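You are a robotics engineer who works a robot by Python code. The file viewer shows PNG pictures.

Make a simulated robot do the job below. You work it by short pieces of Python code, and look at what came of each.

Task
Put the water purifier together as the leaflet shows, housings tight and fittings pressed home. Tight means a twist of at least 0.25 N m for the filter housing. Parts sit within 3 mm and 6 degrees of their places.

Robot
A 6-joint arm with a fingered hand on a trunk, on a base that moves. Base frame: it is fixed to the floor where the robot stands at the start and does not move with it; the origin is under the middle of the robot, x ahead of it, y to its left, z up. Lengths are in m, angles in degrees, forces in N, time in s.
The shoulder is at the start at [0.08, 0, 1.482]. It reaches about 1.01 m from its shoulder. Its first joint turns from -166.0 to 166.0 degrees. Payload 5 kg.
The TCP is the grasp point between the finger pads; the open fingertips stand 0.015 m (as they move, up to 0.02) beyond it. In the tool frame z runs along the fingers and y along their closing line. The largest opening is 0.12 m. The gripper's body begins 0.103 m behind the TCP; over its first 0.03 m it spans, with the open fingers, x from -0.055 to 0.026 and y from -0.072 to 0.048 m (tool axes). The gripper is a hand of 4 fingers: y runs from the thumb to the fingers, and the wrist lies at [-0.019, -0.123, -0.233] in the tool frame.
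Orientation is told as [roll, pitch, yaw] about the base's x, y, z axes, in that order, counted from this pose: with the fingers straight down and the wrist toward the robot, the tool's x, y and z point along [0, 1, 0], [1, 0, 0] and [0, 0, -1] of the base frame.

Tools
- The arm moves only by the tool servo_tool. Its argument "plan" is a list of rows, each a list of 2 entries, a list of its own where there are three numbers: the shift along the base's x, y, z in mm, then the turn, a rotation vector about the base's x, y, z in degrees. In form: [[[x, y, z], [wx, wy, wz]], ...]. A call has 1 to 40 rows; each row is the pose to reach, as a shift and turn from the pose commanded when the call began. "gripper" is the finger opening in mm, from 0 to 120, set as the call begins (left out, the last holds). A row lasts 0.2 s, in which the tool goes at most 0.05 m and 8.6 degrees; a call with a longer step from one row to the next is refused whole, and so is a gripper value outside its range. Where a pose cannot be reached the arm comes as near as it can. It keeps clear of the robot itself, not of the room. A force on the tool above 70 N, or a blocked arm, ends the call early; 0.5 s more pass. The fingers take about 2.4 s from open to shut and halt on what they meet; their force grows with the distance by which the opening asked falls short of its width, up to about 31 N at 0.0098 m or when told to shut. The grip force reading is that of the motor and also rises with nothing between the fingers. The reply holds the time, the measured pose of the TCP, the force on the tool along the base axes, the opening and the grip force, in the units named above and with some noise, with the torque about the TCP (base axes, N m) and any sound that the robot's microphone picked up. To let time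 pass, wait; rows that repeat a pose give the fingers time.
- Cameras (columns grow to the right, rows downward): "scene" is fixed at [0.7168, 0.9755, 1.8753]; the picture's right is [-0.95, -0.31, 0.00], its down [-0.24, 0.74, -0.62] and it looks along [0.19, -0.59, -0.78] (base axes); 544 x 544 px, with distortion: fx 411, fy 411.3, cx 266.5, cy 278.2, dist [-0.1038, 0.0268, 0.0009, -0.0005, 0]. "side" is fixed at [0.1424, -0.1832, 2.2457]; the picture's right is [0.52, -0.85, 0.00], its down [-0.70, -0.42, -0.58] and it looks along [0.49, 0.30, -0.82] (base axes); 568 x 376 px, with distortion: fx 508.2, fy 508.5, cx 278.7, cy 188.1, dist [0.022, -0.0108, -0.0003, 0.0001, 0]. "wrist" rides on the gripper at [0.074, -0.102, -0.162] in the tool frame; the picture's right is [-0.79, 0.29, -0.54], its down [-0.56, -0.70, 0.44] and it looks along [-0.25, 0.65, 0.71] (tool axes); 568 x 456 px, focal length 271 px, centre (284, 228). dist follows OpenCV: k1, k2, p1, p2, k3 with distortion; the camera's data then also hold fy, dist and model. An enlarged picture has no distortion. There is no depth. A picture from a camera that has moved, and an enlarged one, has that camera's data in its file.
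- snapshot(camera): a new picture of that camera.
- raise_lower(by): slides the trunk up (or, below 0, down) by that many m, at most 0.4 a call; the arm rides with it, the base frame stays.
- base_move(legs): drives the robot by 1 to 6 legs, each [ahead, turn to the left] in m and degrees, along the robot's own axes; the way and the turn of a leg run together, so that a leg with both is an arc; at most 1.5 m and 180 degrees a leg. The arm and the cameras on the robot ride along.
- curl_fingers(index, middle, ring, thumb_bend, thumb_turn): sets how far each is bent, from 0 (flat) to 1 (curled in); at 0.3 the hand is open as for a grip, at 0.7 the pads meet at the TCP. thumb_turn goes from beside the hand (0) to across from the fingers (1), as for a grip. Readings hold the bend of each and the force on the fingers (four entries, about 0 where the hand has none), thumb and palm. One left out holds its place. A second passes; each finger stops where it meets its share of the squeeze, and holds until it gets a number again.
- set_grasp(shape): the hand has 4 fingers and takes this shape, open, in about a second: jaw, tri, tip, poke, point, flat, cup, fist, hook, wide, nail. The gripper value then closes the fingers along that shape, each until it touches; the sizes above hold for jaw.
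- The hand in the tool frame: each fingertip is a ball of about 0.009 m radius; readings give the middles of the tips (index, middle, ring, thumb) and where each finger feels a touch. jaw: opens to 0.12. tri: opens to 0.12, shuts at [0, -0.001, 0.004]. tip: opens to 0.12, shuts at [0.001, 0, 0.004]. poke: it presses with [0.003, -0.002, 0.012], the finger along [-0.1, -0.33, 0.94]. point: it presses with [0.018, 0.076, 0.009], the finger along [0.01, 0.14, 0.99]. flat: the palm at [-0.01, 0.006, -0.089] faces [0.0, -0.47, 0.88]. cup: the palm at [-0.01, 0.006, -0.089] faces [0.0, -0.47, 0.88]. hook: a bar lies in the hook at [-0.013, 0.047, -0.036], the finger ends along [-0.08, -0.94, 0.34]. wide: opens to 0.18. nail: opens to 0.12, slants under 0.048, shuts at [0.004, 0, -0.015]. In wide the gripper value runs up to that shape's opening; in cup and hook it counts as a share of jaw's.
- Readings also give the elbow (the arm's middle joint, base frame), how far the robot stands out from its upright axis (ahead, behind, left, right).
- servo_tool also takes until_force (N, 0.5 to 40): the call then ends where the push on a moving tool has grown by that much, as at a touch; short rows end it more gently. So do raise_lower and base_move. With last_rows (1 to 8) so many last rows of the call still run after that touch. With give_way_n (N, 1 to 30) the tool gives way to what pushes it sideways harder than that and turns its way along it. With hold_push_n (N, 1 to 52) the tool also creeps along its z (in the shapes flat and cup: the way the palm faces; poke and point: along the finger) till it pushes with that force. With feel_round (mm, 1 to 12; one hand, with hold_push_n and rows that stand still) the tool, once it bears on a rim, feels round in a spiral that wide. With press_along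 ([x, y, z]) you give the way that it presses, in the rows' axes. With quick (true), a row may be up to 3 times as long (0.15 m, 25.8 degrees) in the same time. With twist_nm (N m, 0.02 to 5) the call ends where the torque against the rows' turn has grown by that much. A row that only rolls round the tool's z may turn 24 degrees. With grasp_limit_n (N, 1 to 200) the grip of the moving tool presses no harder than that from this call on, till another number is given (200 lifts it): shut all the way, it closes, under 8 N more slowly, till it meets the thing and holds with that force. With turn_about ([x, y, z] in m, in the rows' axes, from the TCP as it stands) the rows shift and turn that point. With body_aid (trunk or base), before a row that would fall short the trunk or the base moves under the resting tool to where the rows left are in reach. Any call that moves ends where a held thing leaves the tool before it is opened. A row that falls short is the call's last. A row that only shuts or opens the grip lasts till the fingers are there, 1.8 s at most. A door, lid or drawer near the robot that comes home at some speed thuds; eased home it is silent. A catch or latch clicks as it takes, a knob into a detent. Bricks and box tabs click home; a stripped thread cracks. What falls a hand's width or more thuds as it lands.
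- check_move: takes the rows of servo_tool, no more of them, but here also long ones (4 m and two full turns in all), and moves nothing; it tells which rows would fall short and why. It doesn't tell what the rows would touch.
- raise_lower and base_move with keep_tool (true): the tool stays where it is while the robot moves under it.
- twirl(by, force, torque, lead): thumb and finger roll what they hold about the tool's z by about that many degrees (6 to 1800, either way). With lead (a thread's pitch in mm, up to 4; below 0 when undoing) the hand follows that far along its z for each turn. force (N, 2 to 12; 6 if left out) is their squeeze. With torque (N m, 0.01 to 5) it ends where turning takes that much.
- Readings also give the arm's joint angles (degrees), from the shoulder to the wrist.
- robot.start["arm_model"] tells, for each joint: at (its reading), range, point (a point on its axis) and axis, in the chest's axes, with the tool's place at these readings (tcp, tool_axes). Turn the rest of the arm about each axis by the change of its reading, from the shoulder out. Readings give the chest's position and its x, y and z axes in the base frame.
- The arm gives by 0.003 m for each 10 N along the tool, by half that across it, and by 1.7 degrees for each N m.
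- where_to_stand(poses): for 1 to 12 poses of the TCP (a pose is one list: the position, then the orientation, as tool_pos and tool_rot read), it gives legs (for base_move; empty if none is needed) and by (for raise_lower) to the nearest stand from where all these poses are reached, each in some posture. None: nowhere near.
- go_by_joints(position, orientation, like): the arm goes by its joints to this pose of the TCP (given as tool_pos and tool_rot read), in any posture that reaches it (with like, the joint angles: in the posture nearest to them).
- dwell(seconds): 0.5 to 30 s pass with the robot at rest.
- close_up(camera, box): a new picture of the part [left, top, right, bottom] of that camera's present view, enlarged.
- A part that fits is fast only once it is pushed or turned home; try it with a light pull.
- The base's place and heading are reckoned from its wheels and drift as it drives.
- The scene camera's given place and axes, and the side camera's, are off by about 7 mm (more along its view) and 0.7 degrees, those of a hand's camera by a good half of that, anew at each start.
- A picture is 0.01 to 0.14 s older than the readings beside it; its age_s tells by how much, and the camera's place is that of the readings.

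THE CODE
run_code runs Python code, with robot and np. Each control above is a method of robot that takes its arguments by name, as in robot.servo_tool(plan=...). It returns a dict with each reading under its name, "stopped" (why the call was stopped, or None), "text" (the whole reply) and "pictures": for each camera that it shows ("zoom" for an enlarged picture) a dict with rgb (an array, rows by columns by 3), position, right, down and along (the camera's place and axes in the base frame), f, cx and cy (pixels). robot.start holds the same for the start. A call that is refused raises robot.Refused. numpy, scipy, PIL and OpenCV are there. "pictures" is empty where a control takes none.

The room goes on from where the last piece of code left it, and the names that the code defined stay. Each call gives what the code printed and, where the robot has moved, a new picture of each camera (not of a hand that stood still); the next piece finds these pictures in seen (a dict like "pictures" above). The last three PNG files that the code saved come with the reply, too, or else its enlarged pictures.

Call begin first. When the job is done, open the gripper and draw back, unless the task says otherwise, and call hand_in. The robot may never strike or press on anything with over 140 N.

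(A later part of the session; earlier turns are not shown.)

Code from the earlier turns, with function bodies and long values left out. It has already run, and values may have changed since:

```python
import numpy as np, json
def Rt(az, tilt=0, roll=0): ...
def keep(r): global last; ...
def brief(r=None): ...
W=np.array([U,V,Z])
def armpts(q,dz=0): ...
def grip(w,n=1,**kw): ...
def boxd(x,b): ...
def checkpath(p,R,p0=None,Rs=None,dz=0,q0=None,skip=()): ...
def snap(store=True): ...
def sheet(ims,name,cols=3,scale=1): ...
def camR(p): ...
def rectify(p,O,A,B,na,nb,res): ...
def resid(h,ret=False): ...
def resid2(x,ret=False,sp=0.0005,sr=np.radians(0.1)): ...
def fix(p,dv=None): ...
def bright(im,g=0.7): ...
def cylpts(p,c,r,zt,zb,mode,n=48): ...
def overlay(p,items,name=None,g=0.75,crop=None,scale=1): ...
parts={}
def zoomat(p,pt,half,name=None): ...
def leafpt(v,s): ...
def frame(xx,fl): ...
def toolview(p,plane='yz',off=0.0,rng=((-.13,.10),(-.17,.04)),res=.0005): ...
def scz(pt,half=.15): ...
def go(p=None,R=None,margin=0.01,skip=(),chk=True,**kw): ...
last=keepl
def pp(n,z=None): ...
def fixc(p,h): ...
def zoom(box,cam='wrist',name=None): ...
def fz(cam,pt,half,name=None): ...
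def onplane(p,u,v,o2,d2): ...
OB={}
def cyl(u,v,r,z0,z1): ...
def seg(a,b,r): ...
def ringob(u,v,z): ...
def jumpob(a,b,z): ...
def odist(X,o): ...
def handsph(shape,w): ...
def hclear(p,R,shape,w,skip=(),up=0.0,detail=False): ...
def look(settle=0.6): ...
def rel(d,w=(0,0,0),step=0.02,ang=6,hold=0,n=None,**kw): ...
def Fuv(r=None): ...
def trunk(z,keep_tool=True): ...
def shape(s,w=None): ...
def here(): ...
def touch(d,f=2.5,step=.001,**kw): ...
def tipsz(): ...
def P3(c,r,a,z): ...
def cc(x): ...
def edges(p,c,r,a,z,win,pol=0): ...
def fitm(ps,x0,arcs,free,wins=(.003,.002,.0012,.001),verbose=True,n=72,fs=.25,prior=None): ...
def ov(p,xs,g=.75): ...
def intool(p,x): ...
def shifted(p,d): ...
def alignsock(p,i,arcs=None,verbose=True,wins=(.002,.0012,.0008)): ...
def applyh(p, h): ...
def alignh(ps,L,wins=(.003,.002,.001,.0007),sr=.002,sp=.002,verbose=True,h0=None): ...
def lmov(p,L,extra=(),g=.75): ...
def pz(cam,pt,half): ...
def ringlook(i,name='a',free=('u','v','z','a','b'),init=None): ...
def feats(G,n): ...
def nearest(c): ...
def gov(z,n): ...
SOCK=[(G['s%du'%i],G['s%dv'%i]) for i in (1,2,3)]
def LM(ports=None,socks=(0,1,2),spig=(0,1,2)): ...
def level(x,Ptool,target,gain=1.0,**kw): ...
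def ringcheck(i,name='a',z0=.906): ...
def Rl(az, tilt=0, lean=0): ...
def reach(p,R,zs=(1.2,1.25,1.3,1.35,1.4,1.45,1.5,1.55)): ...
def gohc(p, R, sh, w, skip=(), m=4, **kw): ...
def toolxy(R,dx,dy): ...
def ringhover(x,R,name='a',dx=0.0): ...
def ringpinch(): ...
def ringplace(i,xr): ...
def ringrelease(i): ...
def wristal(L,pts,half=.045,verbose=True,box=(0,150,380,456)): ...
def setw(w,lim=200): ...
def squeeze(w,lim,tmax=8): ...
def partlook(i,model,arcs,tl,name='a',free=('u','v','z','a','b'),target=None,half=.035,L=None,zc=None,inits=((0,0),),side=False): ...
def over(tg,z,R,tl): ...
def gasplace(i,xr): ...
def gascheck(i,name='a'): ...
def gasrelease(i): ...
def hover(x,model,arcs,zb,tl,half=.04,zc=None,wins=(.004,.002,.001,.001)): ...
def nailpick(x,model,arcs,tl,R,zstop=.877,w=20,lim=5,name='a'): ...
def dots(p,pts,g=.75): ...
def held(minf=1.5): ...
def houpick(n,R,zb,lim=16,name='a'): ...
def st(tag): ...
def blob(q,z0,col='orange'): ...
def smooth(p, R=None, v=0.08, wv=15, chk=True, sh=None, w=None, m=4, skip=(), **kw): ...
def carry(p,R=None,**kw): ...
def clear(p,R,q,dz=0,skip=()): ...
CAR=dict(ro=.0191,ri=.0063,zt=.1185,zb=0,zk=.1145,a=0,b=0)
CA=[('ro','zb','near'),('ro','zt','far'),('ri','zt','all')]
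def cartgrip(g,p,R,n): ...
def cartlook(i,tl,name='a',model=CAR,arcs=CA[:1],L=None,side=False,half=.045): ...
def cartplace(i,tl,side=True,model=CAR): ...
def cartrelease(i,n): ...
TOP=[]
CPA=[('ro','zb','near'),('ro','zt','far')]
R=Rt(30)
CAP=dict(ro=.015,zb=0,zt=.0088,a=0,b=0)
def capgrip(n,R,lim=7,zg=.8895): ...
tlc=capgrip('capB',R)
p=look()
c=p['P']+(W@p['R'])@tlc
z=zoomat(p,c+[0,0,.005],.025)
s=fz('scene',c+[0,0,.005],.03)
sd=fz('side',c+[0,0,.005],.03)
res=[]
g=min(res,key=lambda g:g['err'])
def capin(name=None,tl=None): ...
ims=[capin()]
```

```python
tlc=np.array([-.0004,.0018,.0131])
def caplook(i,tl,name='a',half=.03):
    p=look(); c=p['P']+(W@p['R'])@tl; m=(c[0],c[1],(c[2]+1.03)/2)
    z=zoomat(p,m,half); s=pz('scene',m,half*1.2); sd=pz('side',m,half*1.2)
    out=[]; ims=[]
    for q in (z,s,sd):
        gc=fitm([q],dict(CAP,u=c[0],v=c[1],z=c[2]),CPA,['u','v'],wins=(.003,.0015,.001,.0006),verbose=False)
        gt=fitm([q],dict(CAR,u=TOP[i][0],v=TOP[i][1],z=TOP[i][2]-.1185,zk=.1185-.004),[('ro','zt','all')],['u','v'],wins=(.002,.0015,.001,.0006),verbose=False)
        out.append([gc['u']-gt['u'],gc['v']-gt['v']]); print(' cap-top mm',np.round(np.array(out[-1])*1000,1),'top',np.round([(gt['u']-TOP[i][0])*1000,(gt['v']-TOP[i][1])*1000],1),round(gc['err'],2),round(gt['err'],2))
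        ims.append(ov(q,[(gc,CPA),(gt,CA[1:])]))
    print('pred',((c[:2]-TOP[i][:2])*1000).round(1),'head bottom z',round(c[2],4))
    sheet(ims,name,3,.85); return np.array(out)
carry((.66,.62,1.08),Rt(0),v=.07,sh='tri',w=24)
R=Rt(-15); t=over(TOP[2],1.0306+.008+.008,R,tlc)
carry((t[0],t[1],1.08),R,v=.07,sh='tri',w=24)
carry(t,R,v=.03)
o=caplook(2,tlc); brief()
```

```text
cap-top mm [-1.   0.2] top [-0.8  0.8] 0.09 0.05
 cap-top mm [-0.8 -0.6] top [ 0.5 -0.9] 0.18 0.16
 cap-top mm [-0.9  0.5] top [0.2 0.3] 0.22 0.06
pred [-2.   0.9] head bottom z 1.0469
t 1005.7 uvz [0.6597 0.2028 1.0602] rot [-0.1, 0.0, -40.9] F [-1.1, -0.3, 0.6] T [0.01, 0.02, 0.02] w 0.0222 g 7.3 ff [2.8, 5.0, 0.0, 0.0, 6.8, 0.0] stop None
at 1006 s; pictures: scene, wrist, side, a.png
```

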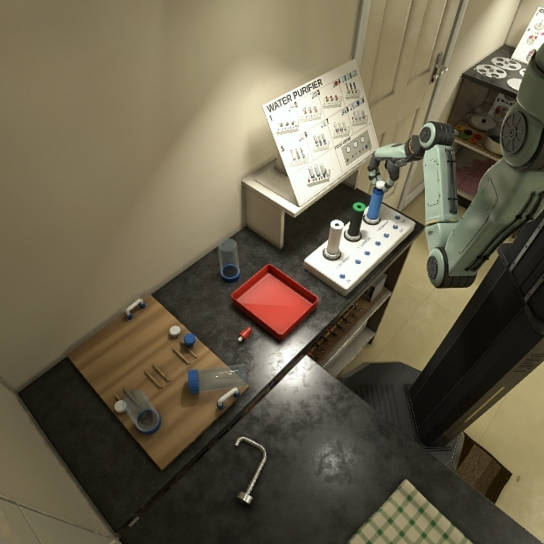

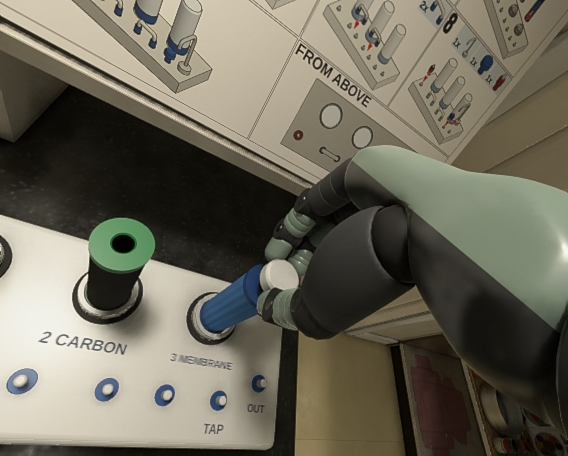

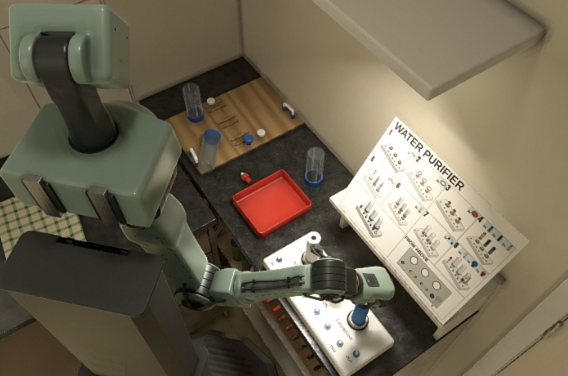

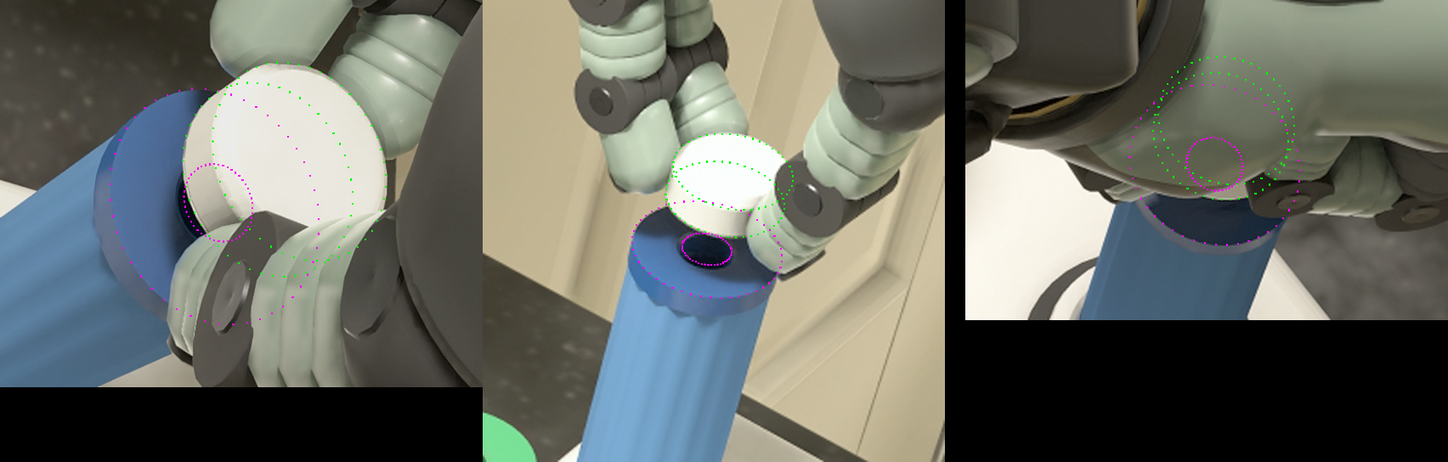

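```python
rel([.0009,0,-.004],n=2); z0=here()[2]
touch([0,0,-.017],f=2.5,step=.0006); brief(); print('went down',z0-here()[2]+.004, 'head bottom',here()[2]-tlc[2])
o=caplook(2,tlc)
```

```text
t 1010.5 uvz [0.6616 0.2032 1.0469] rot [-0.1, 0.0, -40.9] F [0.0, -0.2, 0.8] T [-0.02, 0.01, 0.01] w 0.0225 g 6.9 ff [2.6, 6.2, 0.0, 0.0, 7.2, 0.1] stop stopped in row 18: the force on the tool changed by as much as was asked; the commanded pose now lies on the row's line, as far along as the tool got
went down 0.012700000000000152 head bottom 1.0337999999999998
 cap-top mm [ 1.9 -1.3] top [-1.5  0.2] 0.1 0.19
 cap-top mm [-0.1  0.8] top [ 0.9 -1.4] 0.1 0.06
 cap-top mm [0.2 0.5] top [ 0.7 -0.6] 0.19 0.17
pred [ 0.3 -1. ] head bottom z 1.0353
at 1011 s; pictures: scene, wrist, side, a.png
```

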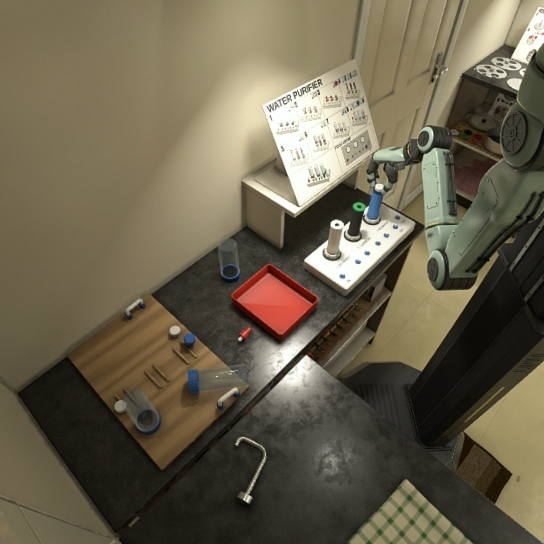

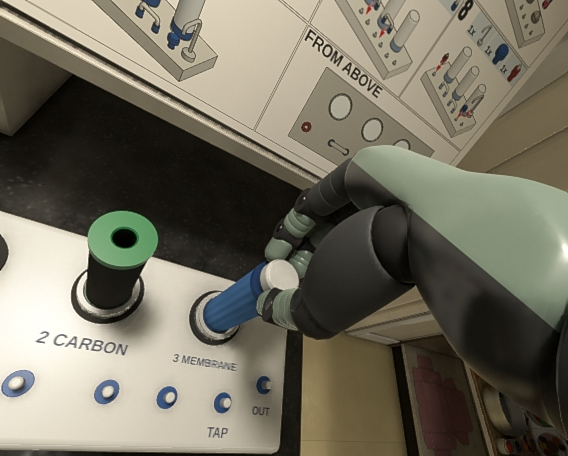

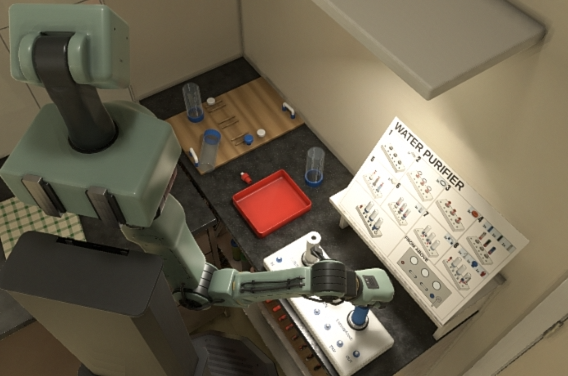

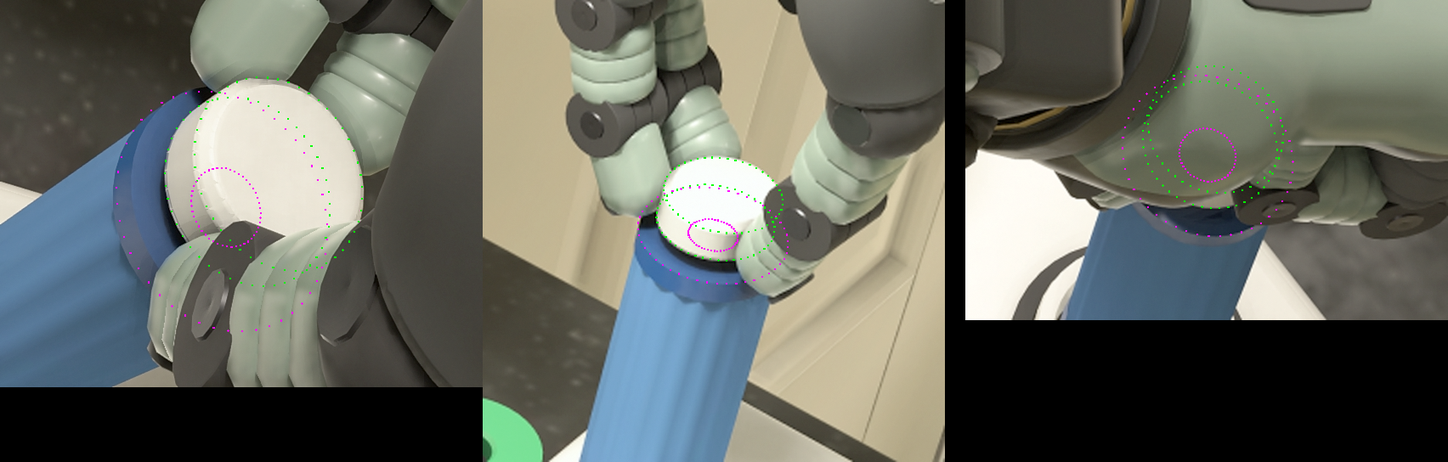

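```python
touch([0,0,-.007],f=5,step=.0005); brief(); keep(robot.dwell(seconds=.6)); brief(); print('head bottom',here()[2]-tlc[2]); print(last['text'])
o=caplook(2,tlc)
```

```text
t 1013.1 uvz [0.6618 0.2032 1.0471] rot [-0.2, -0.3, -41.0] F [0.6, -0.6, 1.3] T [-0.01, -0.01, 0.02] w 0.0222 g 6.8 ff [2.5, 6.6, 0.0, 0.1, 6.9, 0.1] stop stopped in row 8: the force on the tool changed by as much as was asked; the commanded pose now lies on the row's line, as far along as the tool got
t 1013.7 uvz [0.6617 0.2034 1.0471] rot [-0.2, -0.3, -41.0] F [-0.3, 0.4, 2.6] T [-0.06, -0.04, 0.04] w 0.0222 g 6.9 ff [2.5, 7.2, 0.1, 0.0, 7.0, 0.1] stop None
head bottom 1.0339999999999998
clock: 1013.7
tool_pos: [0.6844, -0.1037, 1.0471]
tool_rot: [-0.2, -0.3, -41.0]
ft_force: [-0.3, 0.4, 2.6]
mean force: [0.01, 0.09, 2.8]
torque: [-0.06, -0.04, 0.04]
width: 0.0222
grip_force: 6.9
shape: tri
bend: [0.63, 0.63, 1.0, 0.63, 1.0]
finger forces: [2.5, 7.2, 0.1, 0.0, 7.0, 0.1]
fingertips: [[0.0103, 0.0195, 0.0049], [-0.0113, 0.02, 0.0045], [-0.0332, -0.0051, -0.0782], [-0.0002, -0.0212, 0.0042]]
touch: [[0.0071, 0.0147, 0.0043], [-0.0087, 0.0141, 0.0079], -, [0.0006, -0.0139, 0.0038]]
joint angles: [89.0, 2.1, 0.0, 121.6, 16.8, -89.9, -23.7]
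elbow: [0.4731, 0.2497, 1.1261]
trunk travel left (down, up): [-0.809, 0.031]
robot x, y, heading: [0.3788, 0.2735, 19.6]
stands out: [0.296, 0.296, 0.338, 0.525]
chest position: [0.3784, 0.2728, 1.5292]
chest axes: [[0.9433, 0.332, 0.0001], [-0.332, 0.9433, -0.0001], [-0.0001, 0.0001, 1.0]]
 cap-top mm [ 2.3 -1.9] top [-2.1  0.7] 0.1 0.13
 cap-top mm [-0.5  1.1] top [ 0.9 -1.2] 0.12 0.07
 cap-top mm [ 0.5 -0.6] top [ 0.4 -0.2] 0.23 0.1
pred [ 0.3 -1. ] head bottom z 1.0356
at 1014 s; pictures: scene, wrist, side, a.png
```

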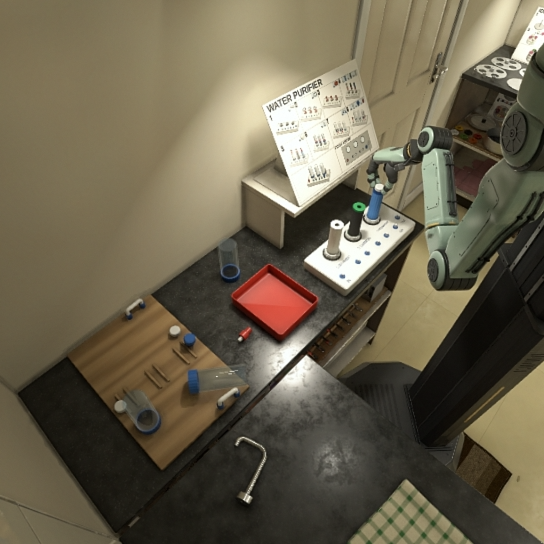

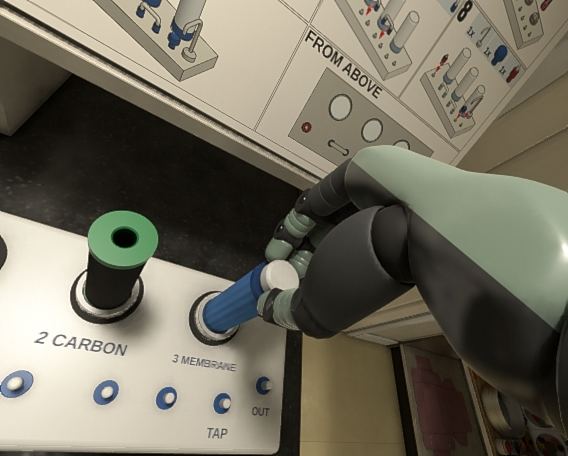

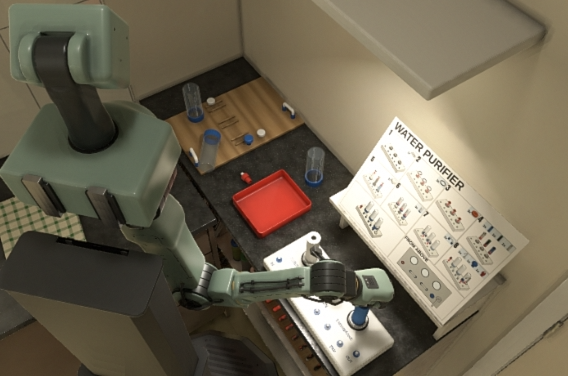

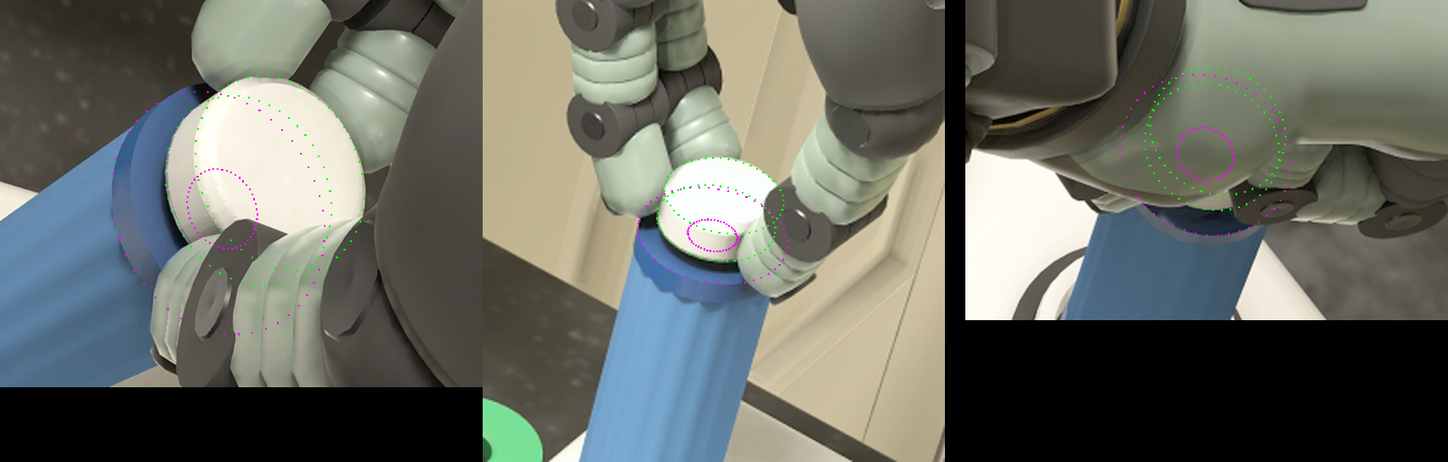

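```python
rel([0,0,.001],n=1); grip(27,2,grasp_limit_n=200); setw(36); rel([0,0,.03],step=.008)
def capfit(i,name='a',half=.03,wrist=True):
    m=(*SOCK[i],1.035); ps=[pz('scene',m,half),pz('side',m,half)]
    if wrist: ps.append(zoomat(look(),m,half))
    g=fitm(ps[:2],dict(CAP,u=TOP[i][0],v=TOP[i][1],z=1.031),CPA,['u','v','z'],wins=(.003,.002,.001,.0006),verbose=False)
    print('cap',i,np.round([(g['u']-SOCK[i][0])*1000,(g['v']-SOCK[i][1])*1000],1),'head bottom',round(g['z'],4),round(g['err'],2))
    sheet([ov(q,[(g,CPA)]) for q in ps],name,3,.8); return g
smooth((.66,.30,1.09),Rt(-10),sh='tri',w=36,skip=('blue',))
g=capfit(2)
```

```text
cap 2 [0.5 1.6] head bottom 1.0308 0.05
at 1021 s; pictures: scene, wrist, side, a.png
```

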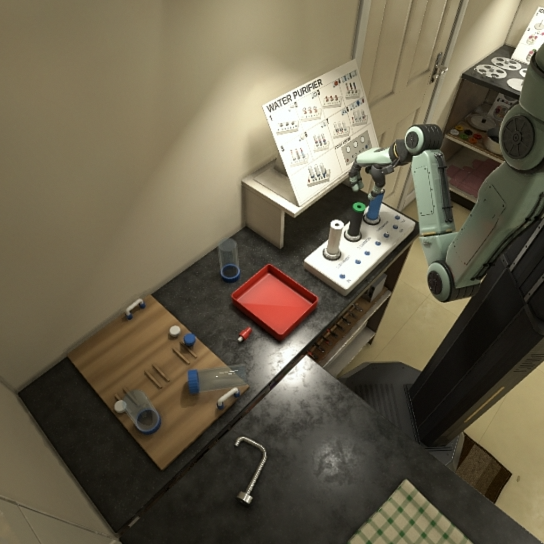

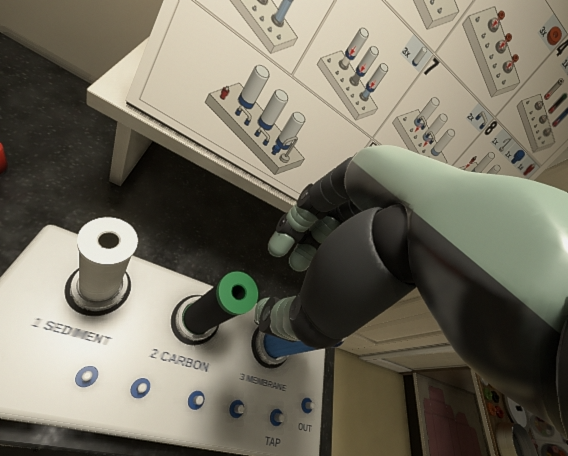

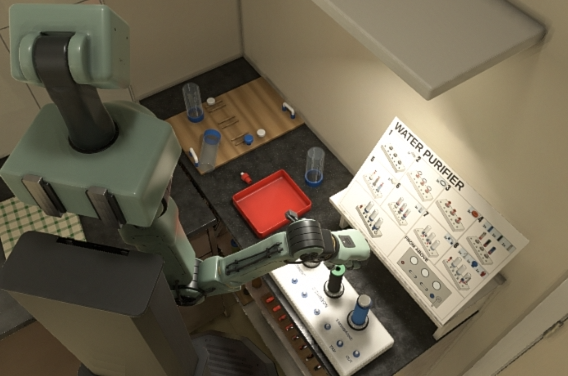

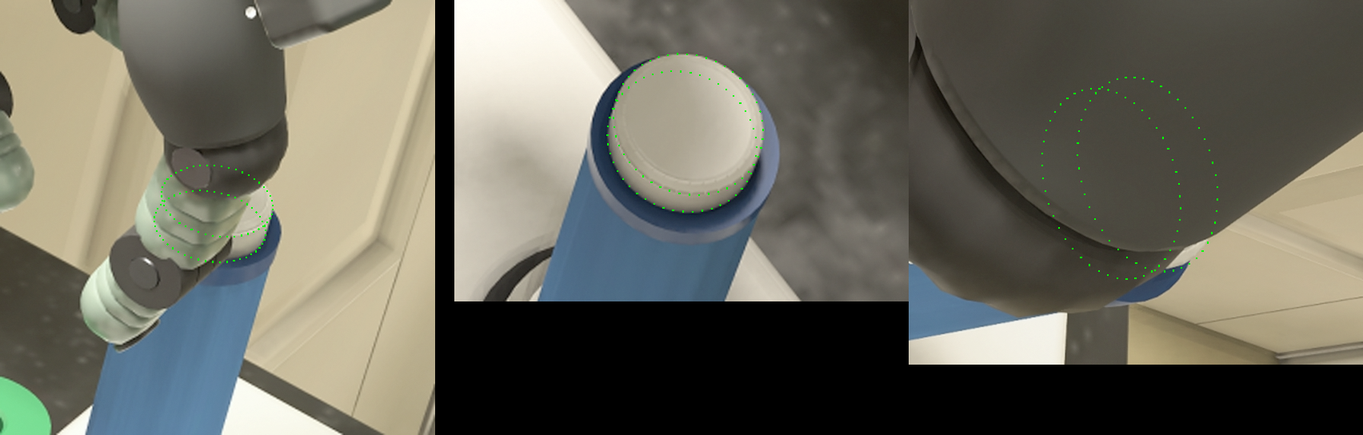

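```python
OB['blue']=[cyl(*SOCK[2],.0195,.91,1.041)]
smooth((.66,.62,1.09),Rt(10),v=.15,sh='tri',w=36)
smooth((.76,.90,1.02),Rt(60),v=.15,wv=25,sh='tri',w=36)
g=capfit(2,'b',wrist=False)
trunk(1.38); setw(38)
x=parts['capA']; R=Rt(65)
print(hclear((x['u'],x['v'],.888),R,'tri',38,skip=('capA','board','top'),up=.05,detail=True))
smooth((x['u'],x['v'],.95),R,v=.1,sh='tri',w=38)
smooth((x['u'],x['v'],.925),R,v=.1,sh='tri',w=38)
tlc=capgrip('capA',R,zg=.889)
```

```text
cap 2 [0.2 1.4] head bottom 1.0318 0.14
[('tap', 19.7), ('rails', 27.4), ('jB', 86.6)]
{'ro': 0.015, 'zb': 0.0, 'zt': 0.0088, 'a': 0.0, 'b': 0.0, 'u': 0.8053, 'v': 0.9374, 'z': 0.8775, 'err': 0.0239, 'n': 62.0}
corr [0.6626 0.321 ]
{'ro': 0.015, 'zb': 0.0, 'zt': 0.0088, 'a': 0.0, 'b': 0.0, 'u': 0.8051, 'v': 0.9377, 'z': 0.8775, 'err': 0.0625, 'n': 62.0}
in tool [ 0.7165 -0.3409 28.061 ]
t 1037.5 uvz [0.8055 0.938  0.8888] rot [-0.2, 0.1, 39.5] F [1.2, 0.5, -0.6] T [-0.03, -0.04, -0.01] w 0.0392 g 0.0 ff [0.0, 0.0, 0.0, 0.0, 0.0, 0.0] stop None
t 1039.4 uvz [0.8055 0.938  0.8888] rot [-0.3, 0.0, 39.5] F [0.4, -0.9, -0.1] T [0.03, -0.01, 0.0] w 0.0248 g 3.0 ff [1.0, 1.9, 0.0, 0.0, 2.9, 0.0] stop None
[[12.7, 19.3, 4.2], [-0.3, -23.7, 3.1]]
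t 1040.6 uvz [0.8055 0.938  0.8888] rot [-0.3, 0.0, 39.5] F [-0.1, 1.0, -0.8] T [0.02, 0.02, 0.01] w 0.0232 g 6.9 ff [2.4, 3.4, 0.1, 0.1, 6.4, 0.0] stop None
[[12.1, 18.2, 5.4], [-0.3, -23.1, 2.7]]
{'ro': 0.015, 'zb': 0.0, 'zt': 0.0088, 'a': 0.0, 'b': 0.0, 'u': 0.8056, 'v': 0.938, 'z': 0.8775, 'err': 0.1081, 'n': 57.0}
gripped, in tool [ 0.7616 -1.0365 10.802 ]
t 1043.5 uvz [0.8052 0.9375 0.9004] rot [-0.3, 0.0, 39.5] F [0.4, 1.0, -0.8] T [0.03, 0.02, -0.03] w 0.0232 g 6.9 ff [2.4, 3.4, 0.0, 0.1, 6.4, 0.0] stop None
at 1044 s; pictures: scene, wrist, side, b.png, a.png
```

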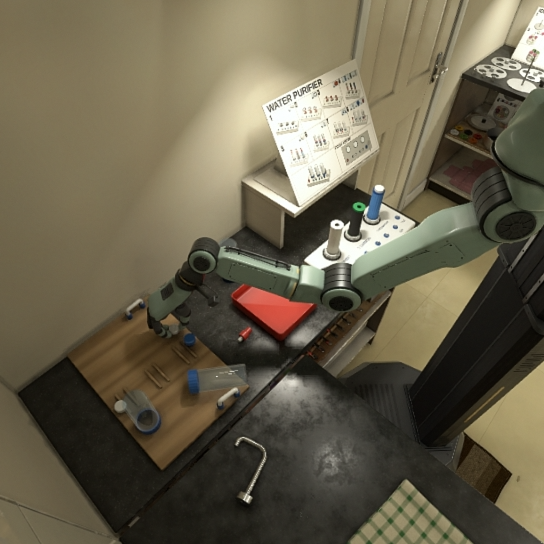

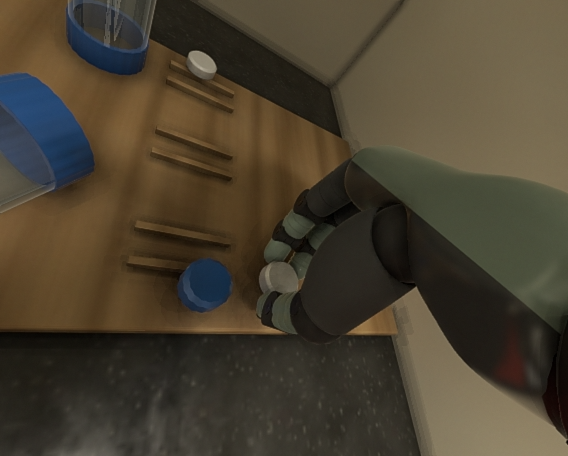

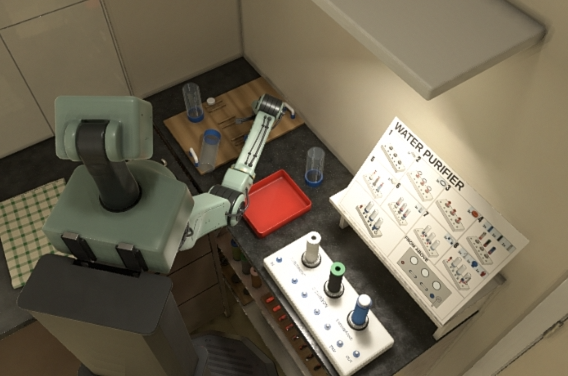

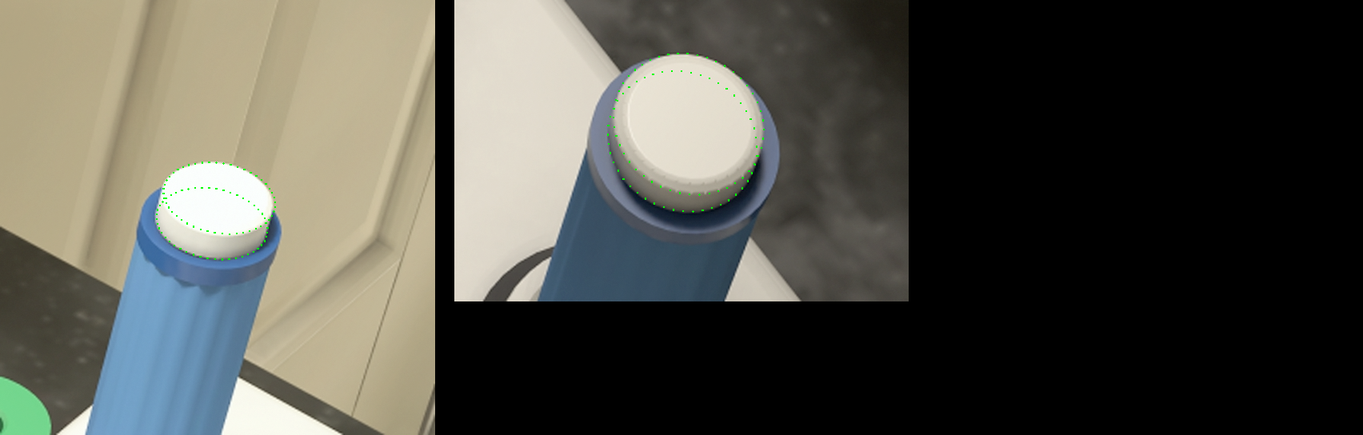

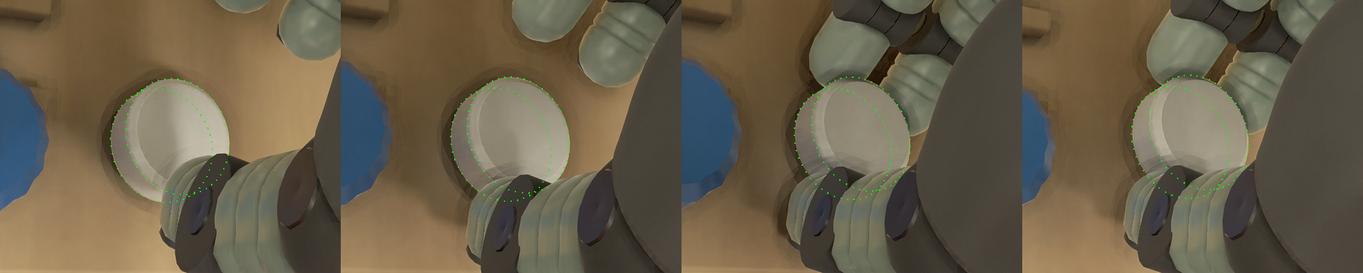

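```python
del OB['capA']; ims=[capin()]
carry((.80,.93,.95),v=.04)
carry((.72,.84,.96),Rt(20),v=.06,wv=20,sh='tri',w=24); ims.append(capin())
trunk(1.53); held()
carry((.66,.62,1.08),Rt(0),v=.07,sh='tri',w=24)
R=Rt(-10); t=over(TOP[1],1.0306+.008+.008,R,tlc)
carry((t[0],t[1],1.08),R,v=.07,sh='tri',w=24); ims.append(capin())
carry(t,R,v=.03)
sheet(ims,'b',3,.6)
o=caplook(1,tlc); brief()
```

```text
in tool [ 0.8 -1.1 10.8] tilt(tool x,y) [-1.1  1.3] 0.04 56 w 0.0232
in tool [ 0.8 -1.1 10.8] tilt(tool x,y) [-0.9  1.4] 0.04 58 w 0.0232
in tool [ 0.8 -0.9 10.8] tilt(tool x,y) [-1.2  0.8] 0.05 65 w 0.0231
 cap-top mm [0.5 1.1] top [ 0.1 -0.6] 0.16 0.04
 cap-top mm [0.6 1.7] top [ 0.6 -0.8] 0.09 0.09
 cap-top mm [0.5 0. ] top [0.1 0.4] 0.1 0.09
pred [0.5 0.6] head bottom z 1.0471
t 1066.0 uvz [0.6633 0.3118 1.0575] rot [0.6, 0.3, -35.7] F [0.4, 0.4, -0.1] T [0.01, 0.0, -0.02] w 0.0231 g 6.4 ff [2.5, 3.5, 0.0, 0.0, 6.0, 0.0] stop None
at 1066 s; pictures: scene, wrist, side, b.png, a.png
```

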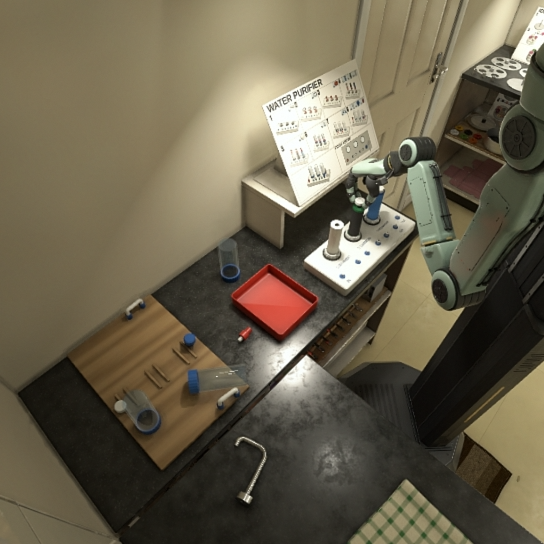

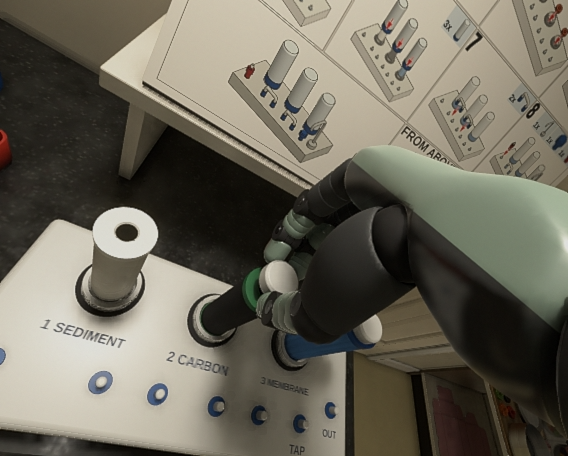

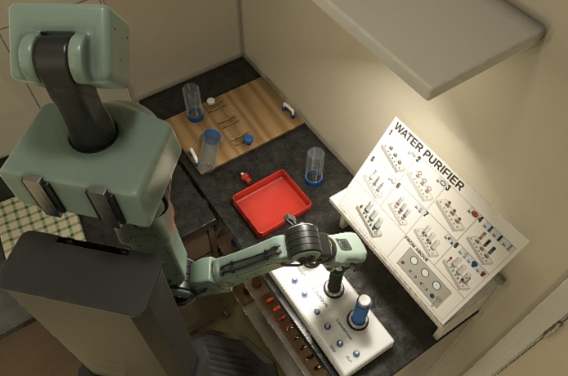

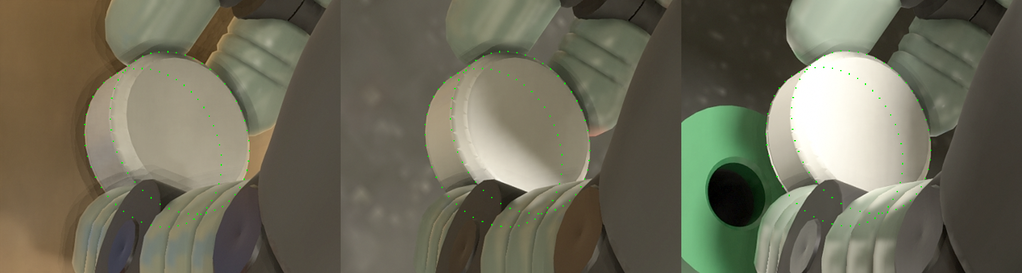

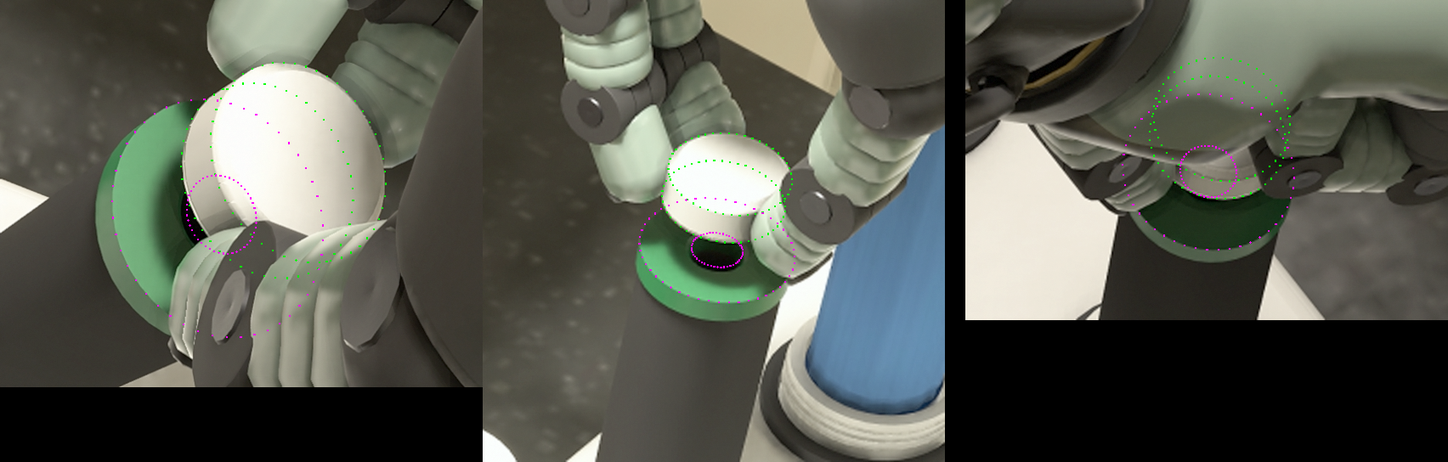

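```python
rel([-.0005,-.0005,-.004],n=2); z0=here()[2]
touch([0,0,-.015],f=3,step=.0006); keep(robot.dwell(seconds=.5)); brief(); print('went down',z0-here()[2]+.004, 'head bottom',here()[2]-tlc[2],last['touch'])
o=caplook(1,tlc)
```

```text
t 1070.4 uvz [0.6634 0.3113 1.0484] rot [0.6, 0.3, -35.7] F [0.7, 0.6, 0.8] T [-0.01, 0.01, -0.01] w 0.0232 g 7.4 ff [2.7, 4.6, 0.1, 0.1, 6.4, 0.0] stop None
went down 0.009700000000000038 head bottom 1.037598039349459 [[0.0084, 0.0114, 0.0048], [-0.0079, 0.0116, 0.006], None, [-0.0005, -0.0155, 0.003]]
 cap-top mm [-0.4  0.7] top [ 0.3 -0.7] 0.07 0.08
 cap-top mm [-0.3  1.1] top [ 0.6 -1. ] 0.08 0.1
 cap-top mm [ 0.1 -0.4] top [0.  0.3] 0.09 0.14
pred [-0.3  0.1] head bottom z 1.0372
at 1071 s; pictures: scene, wrist, side, a.png
```

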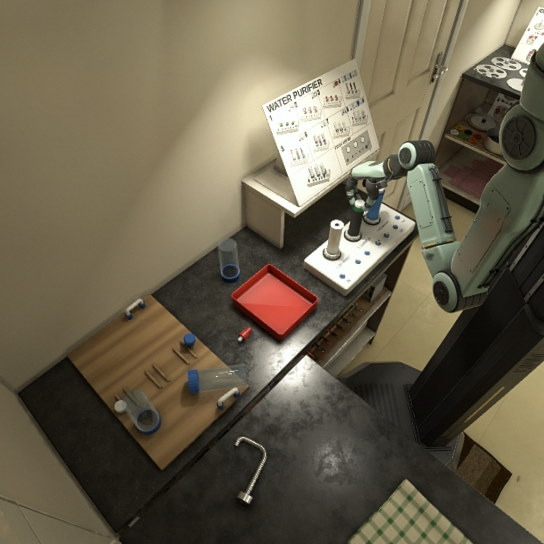

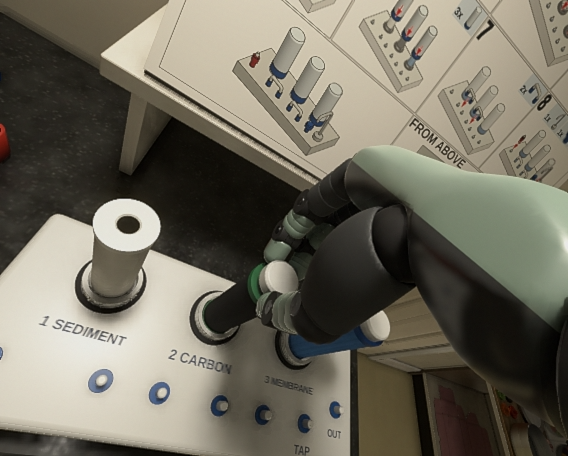

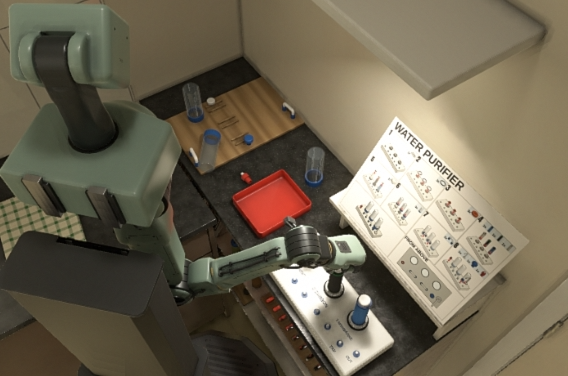

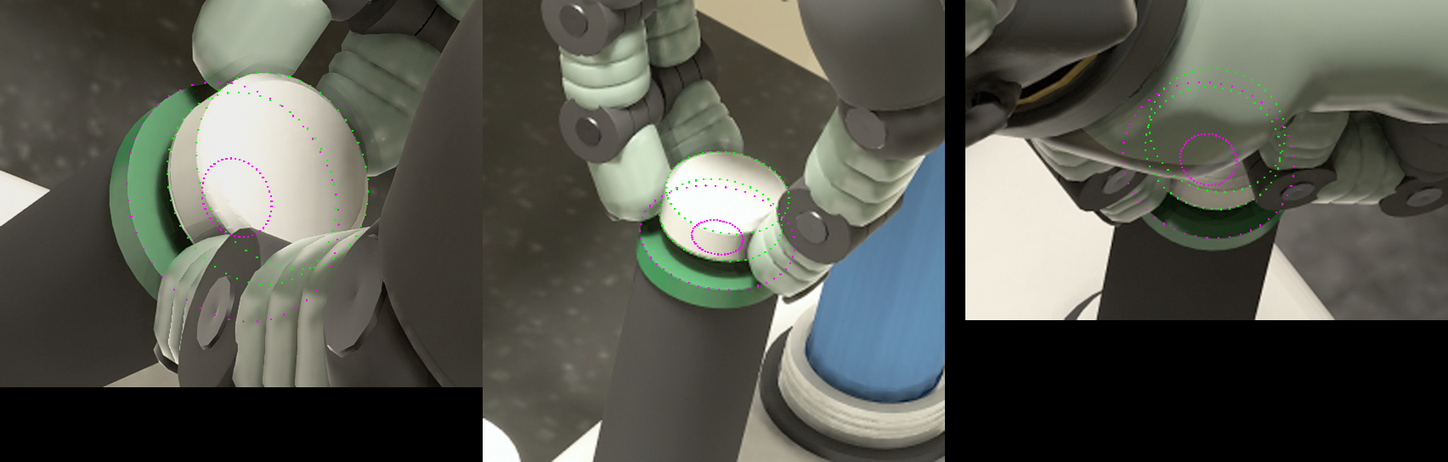

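```python
touch([0,0,-.003],f=3,step=.0005); brief()
grip(28,3,grasp_limit_n=200); brief()
m=(*SOCK[1],1.035); ps=[pz('scene',m,.03),zoomat(look(),m,.03)]
g=fitm(ps[:1],dict(CAP,u=TOP[1][0],v=TOP[1][1],z=1.033),CPA,['u','z'],wins=(.004,.002,.001,.0006))
sheet([ov(q,[(g,CPA)]) for q in ps],'a',2,.8)
```

```text
t 1072.5 uvz [0.6634 0.3114 1.0483] rot [0.6, 0.3, -35.7] F [0.2, -1.3, 1.4] T [-0.06, 0.0, 0.0] w 0.0234 g 6.7 ff [2.7, 5.3, 0.0, 0.0, 6.4, 0.1] stop stopped in row 5: the force on the tool changed by as much as was asked; the commanded pose now lies on the row's line, as far along as the tool got
t 1073.7 uvz [0.6633 0.3115 1.0481] rot [0.6, 0.3, -35.7] F [0.8, 0.1, 1.8] T [-0.06, 0.0, 0.03] w 0.0289 g 0.1 ff [0.1, 1.9, 0.0, 0.1, 0.2, 0.0] stop None
{'ro': 0.015, 'zb': 0.0, 'zt': 0.0088, 'a': 0.0, 'b': 0.0, 'u': 0.6622, 'v': 0.3122, 'z': 1.0351, 'err': 0.1666, 'n': 55.0}
at 1075 s; pictures: scene, wrist, side, a.png
```

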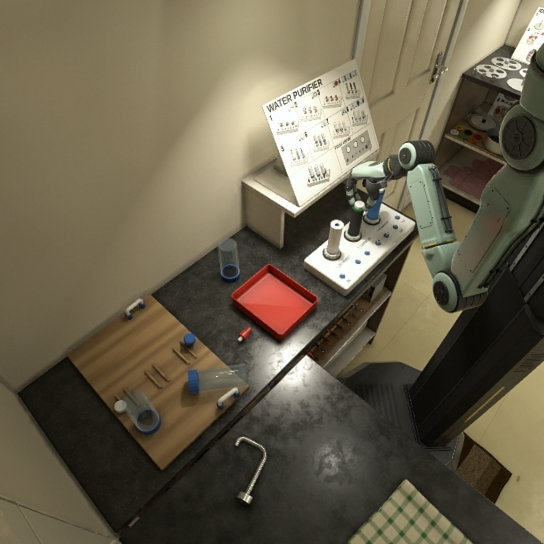

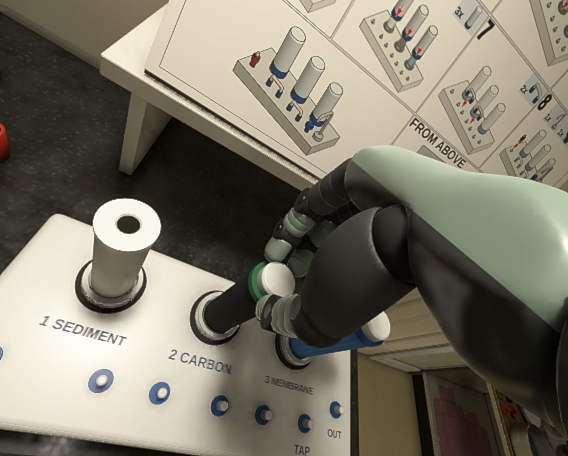

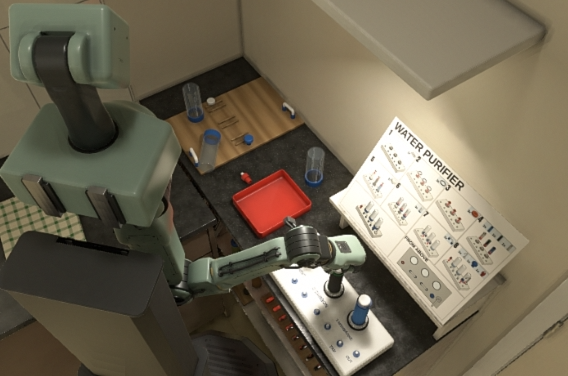

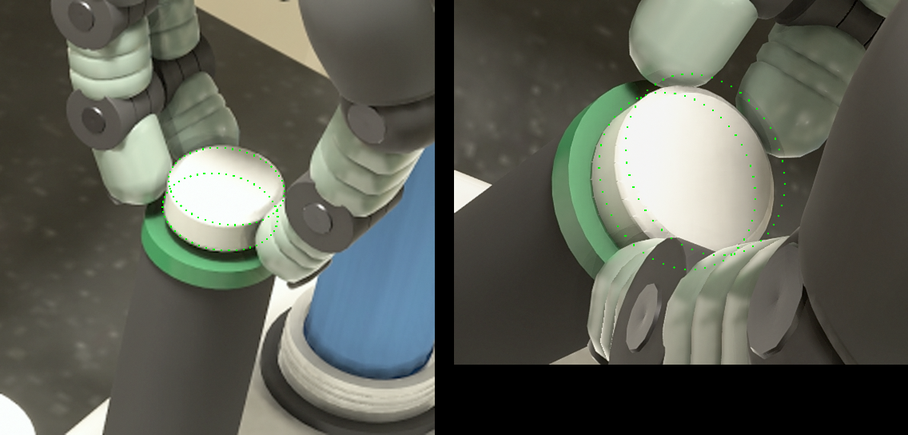

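```python
grip(33,2); setw(40); brief()
m=(*SOCK[1],1.035); ps=[pz('scene',m,.03),zoomat(look(),m,.03)]
g=fitm(ps[:1],dict(CAP,u=TOP[1][0],v=TOP[1][1],z=1.032),CPA,['u','z'],wins=(.004,.002,.001,.0006))
sheet([ov(q,[(g,CPA)]) for q in ps],'b',2,.8)
rel([0,0,.04],step=.008); OB['green']=[cyl(*SOCK[1],.0195,.91,1.041)]
smooth((.66,.62,1.09),Rt(10),v=.15,sh='tri',w=40)
smooth((.72,.90,1.08),Rt(50),v=.15,wv=25,sh='tri',w=40)
g=capfit(1,'a',wrist=False)
```

```text
t 1076.3 uvz [0.6616 0.3114 1.0481] rot [0.6, 0.3, -35.7] F [-0.1, 0.3, -0.5] T [-0.01, -0.02, -0.02] w 0.039 g 0.0 ff [0.1, 0.0, 0.0, 0.0, 0.0, 0.0] stop None
{'ro': 0.015, 'zb': 0.0, 'zt': 0.0088, 'a': 0.0, 'b': 0.0, 'u': 0.662, 'v': 0.3122, 'z': 1.0316, 'err': 0.138, 'n': 66.0}
cap 1 [-0.1  0.4] head bottom 1.0316 0.14
at 1084 s; pictures: scene, wrist, side, b.png, a.png
```

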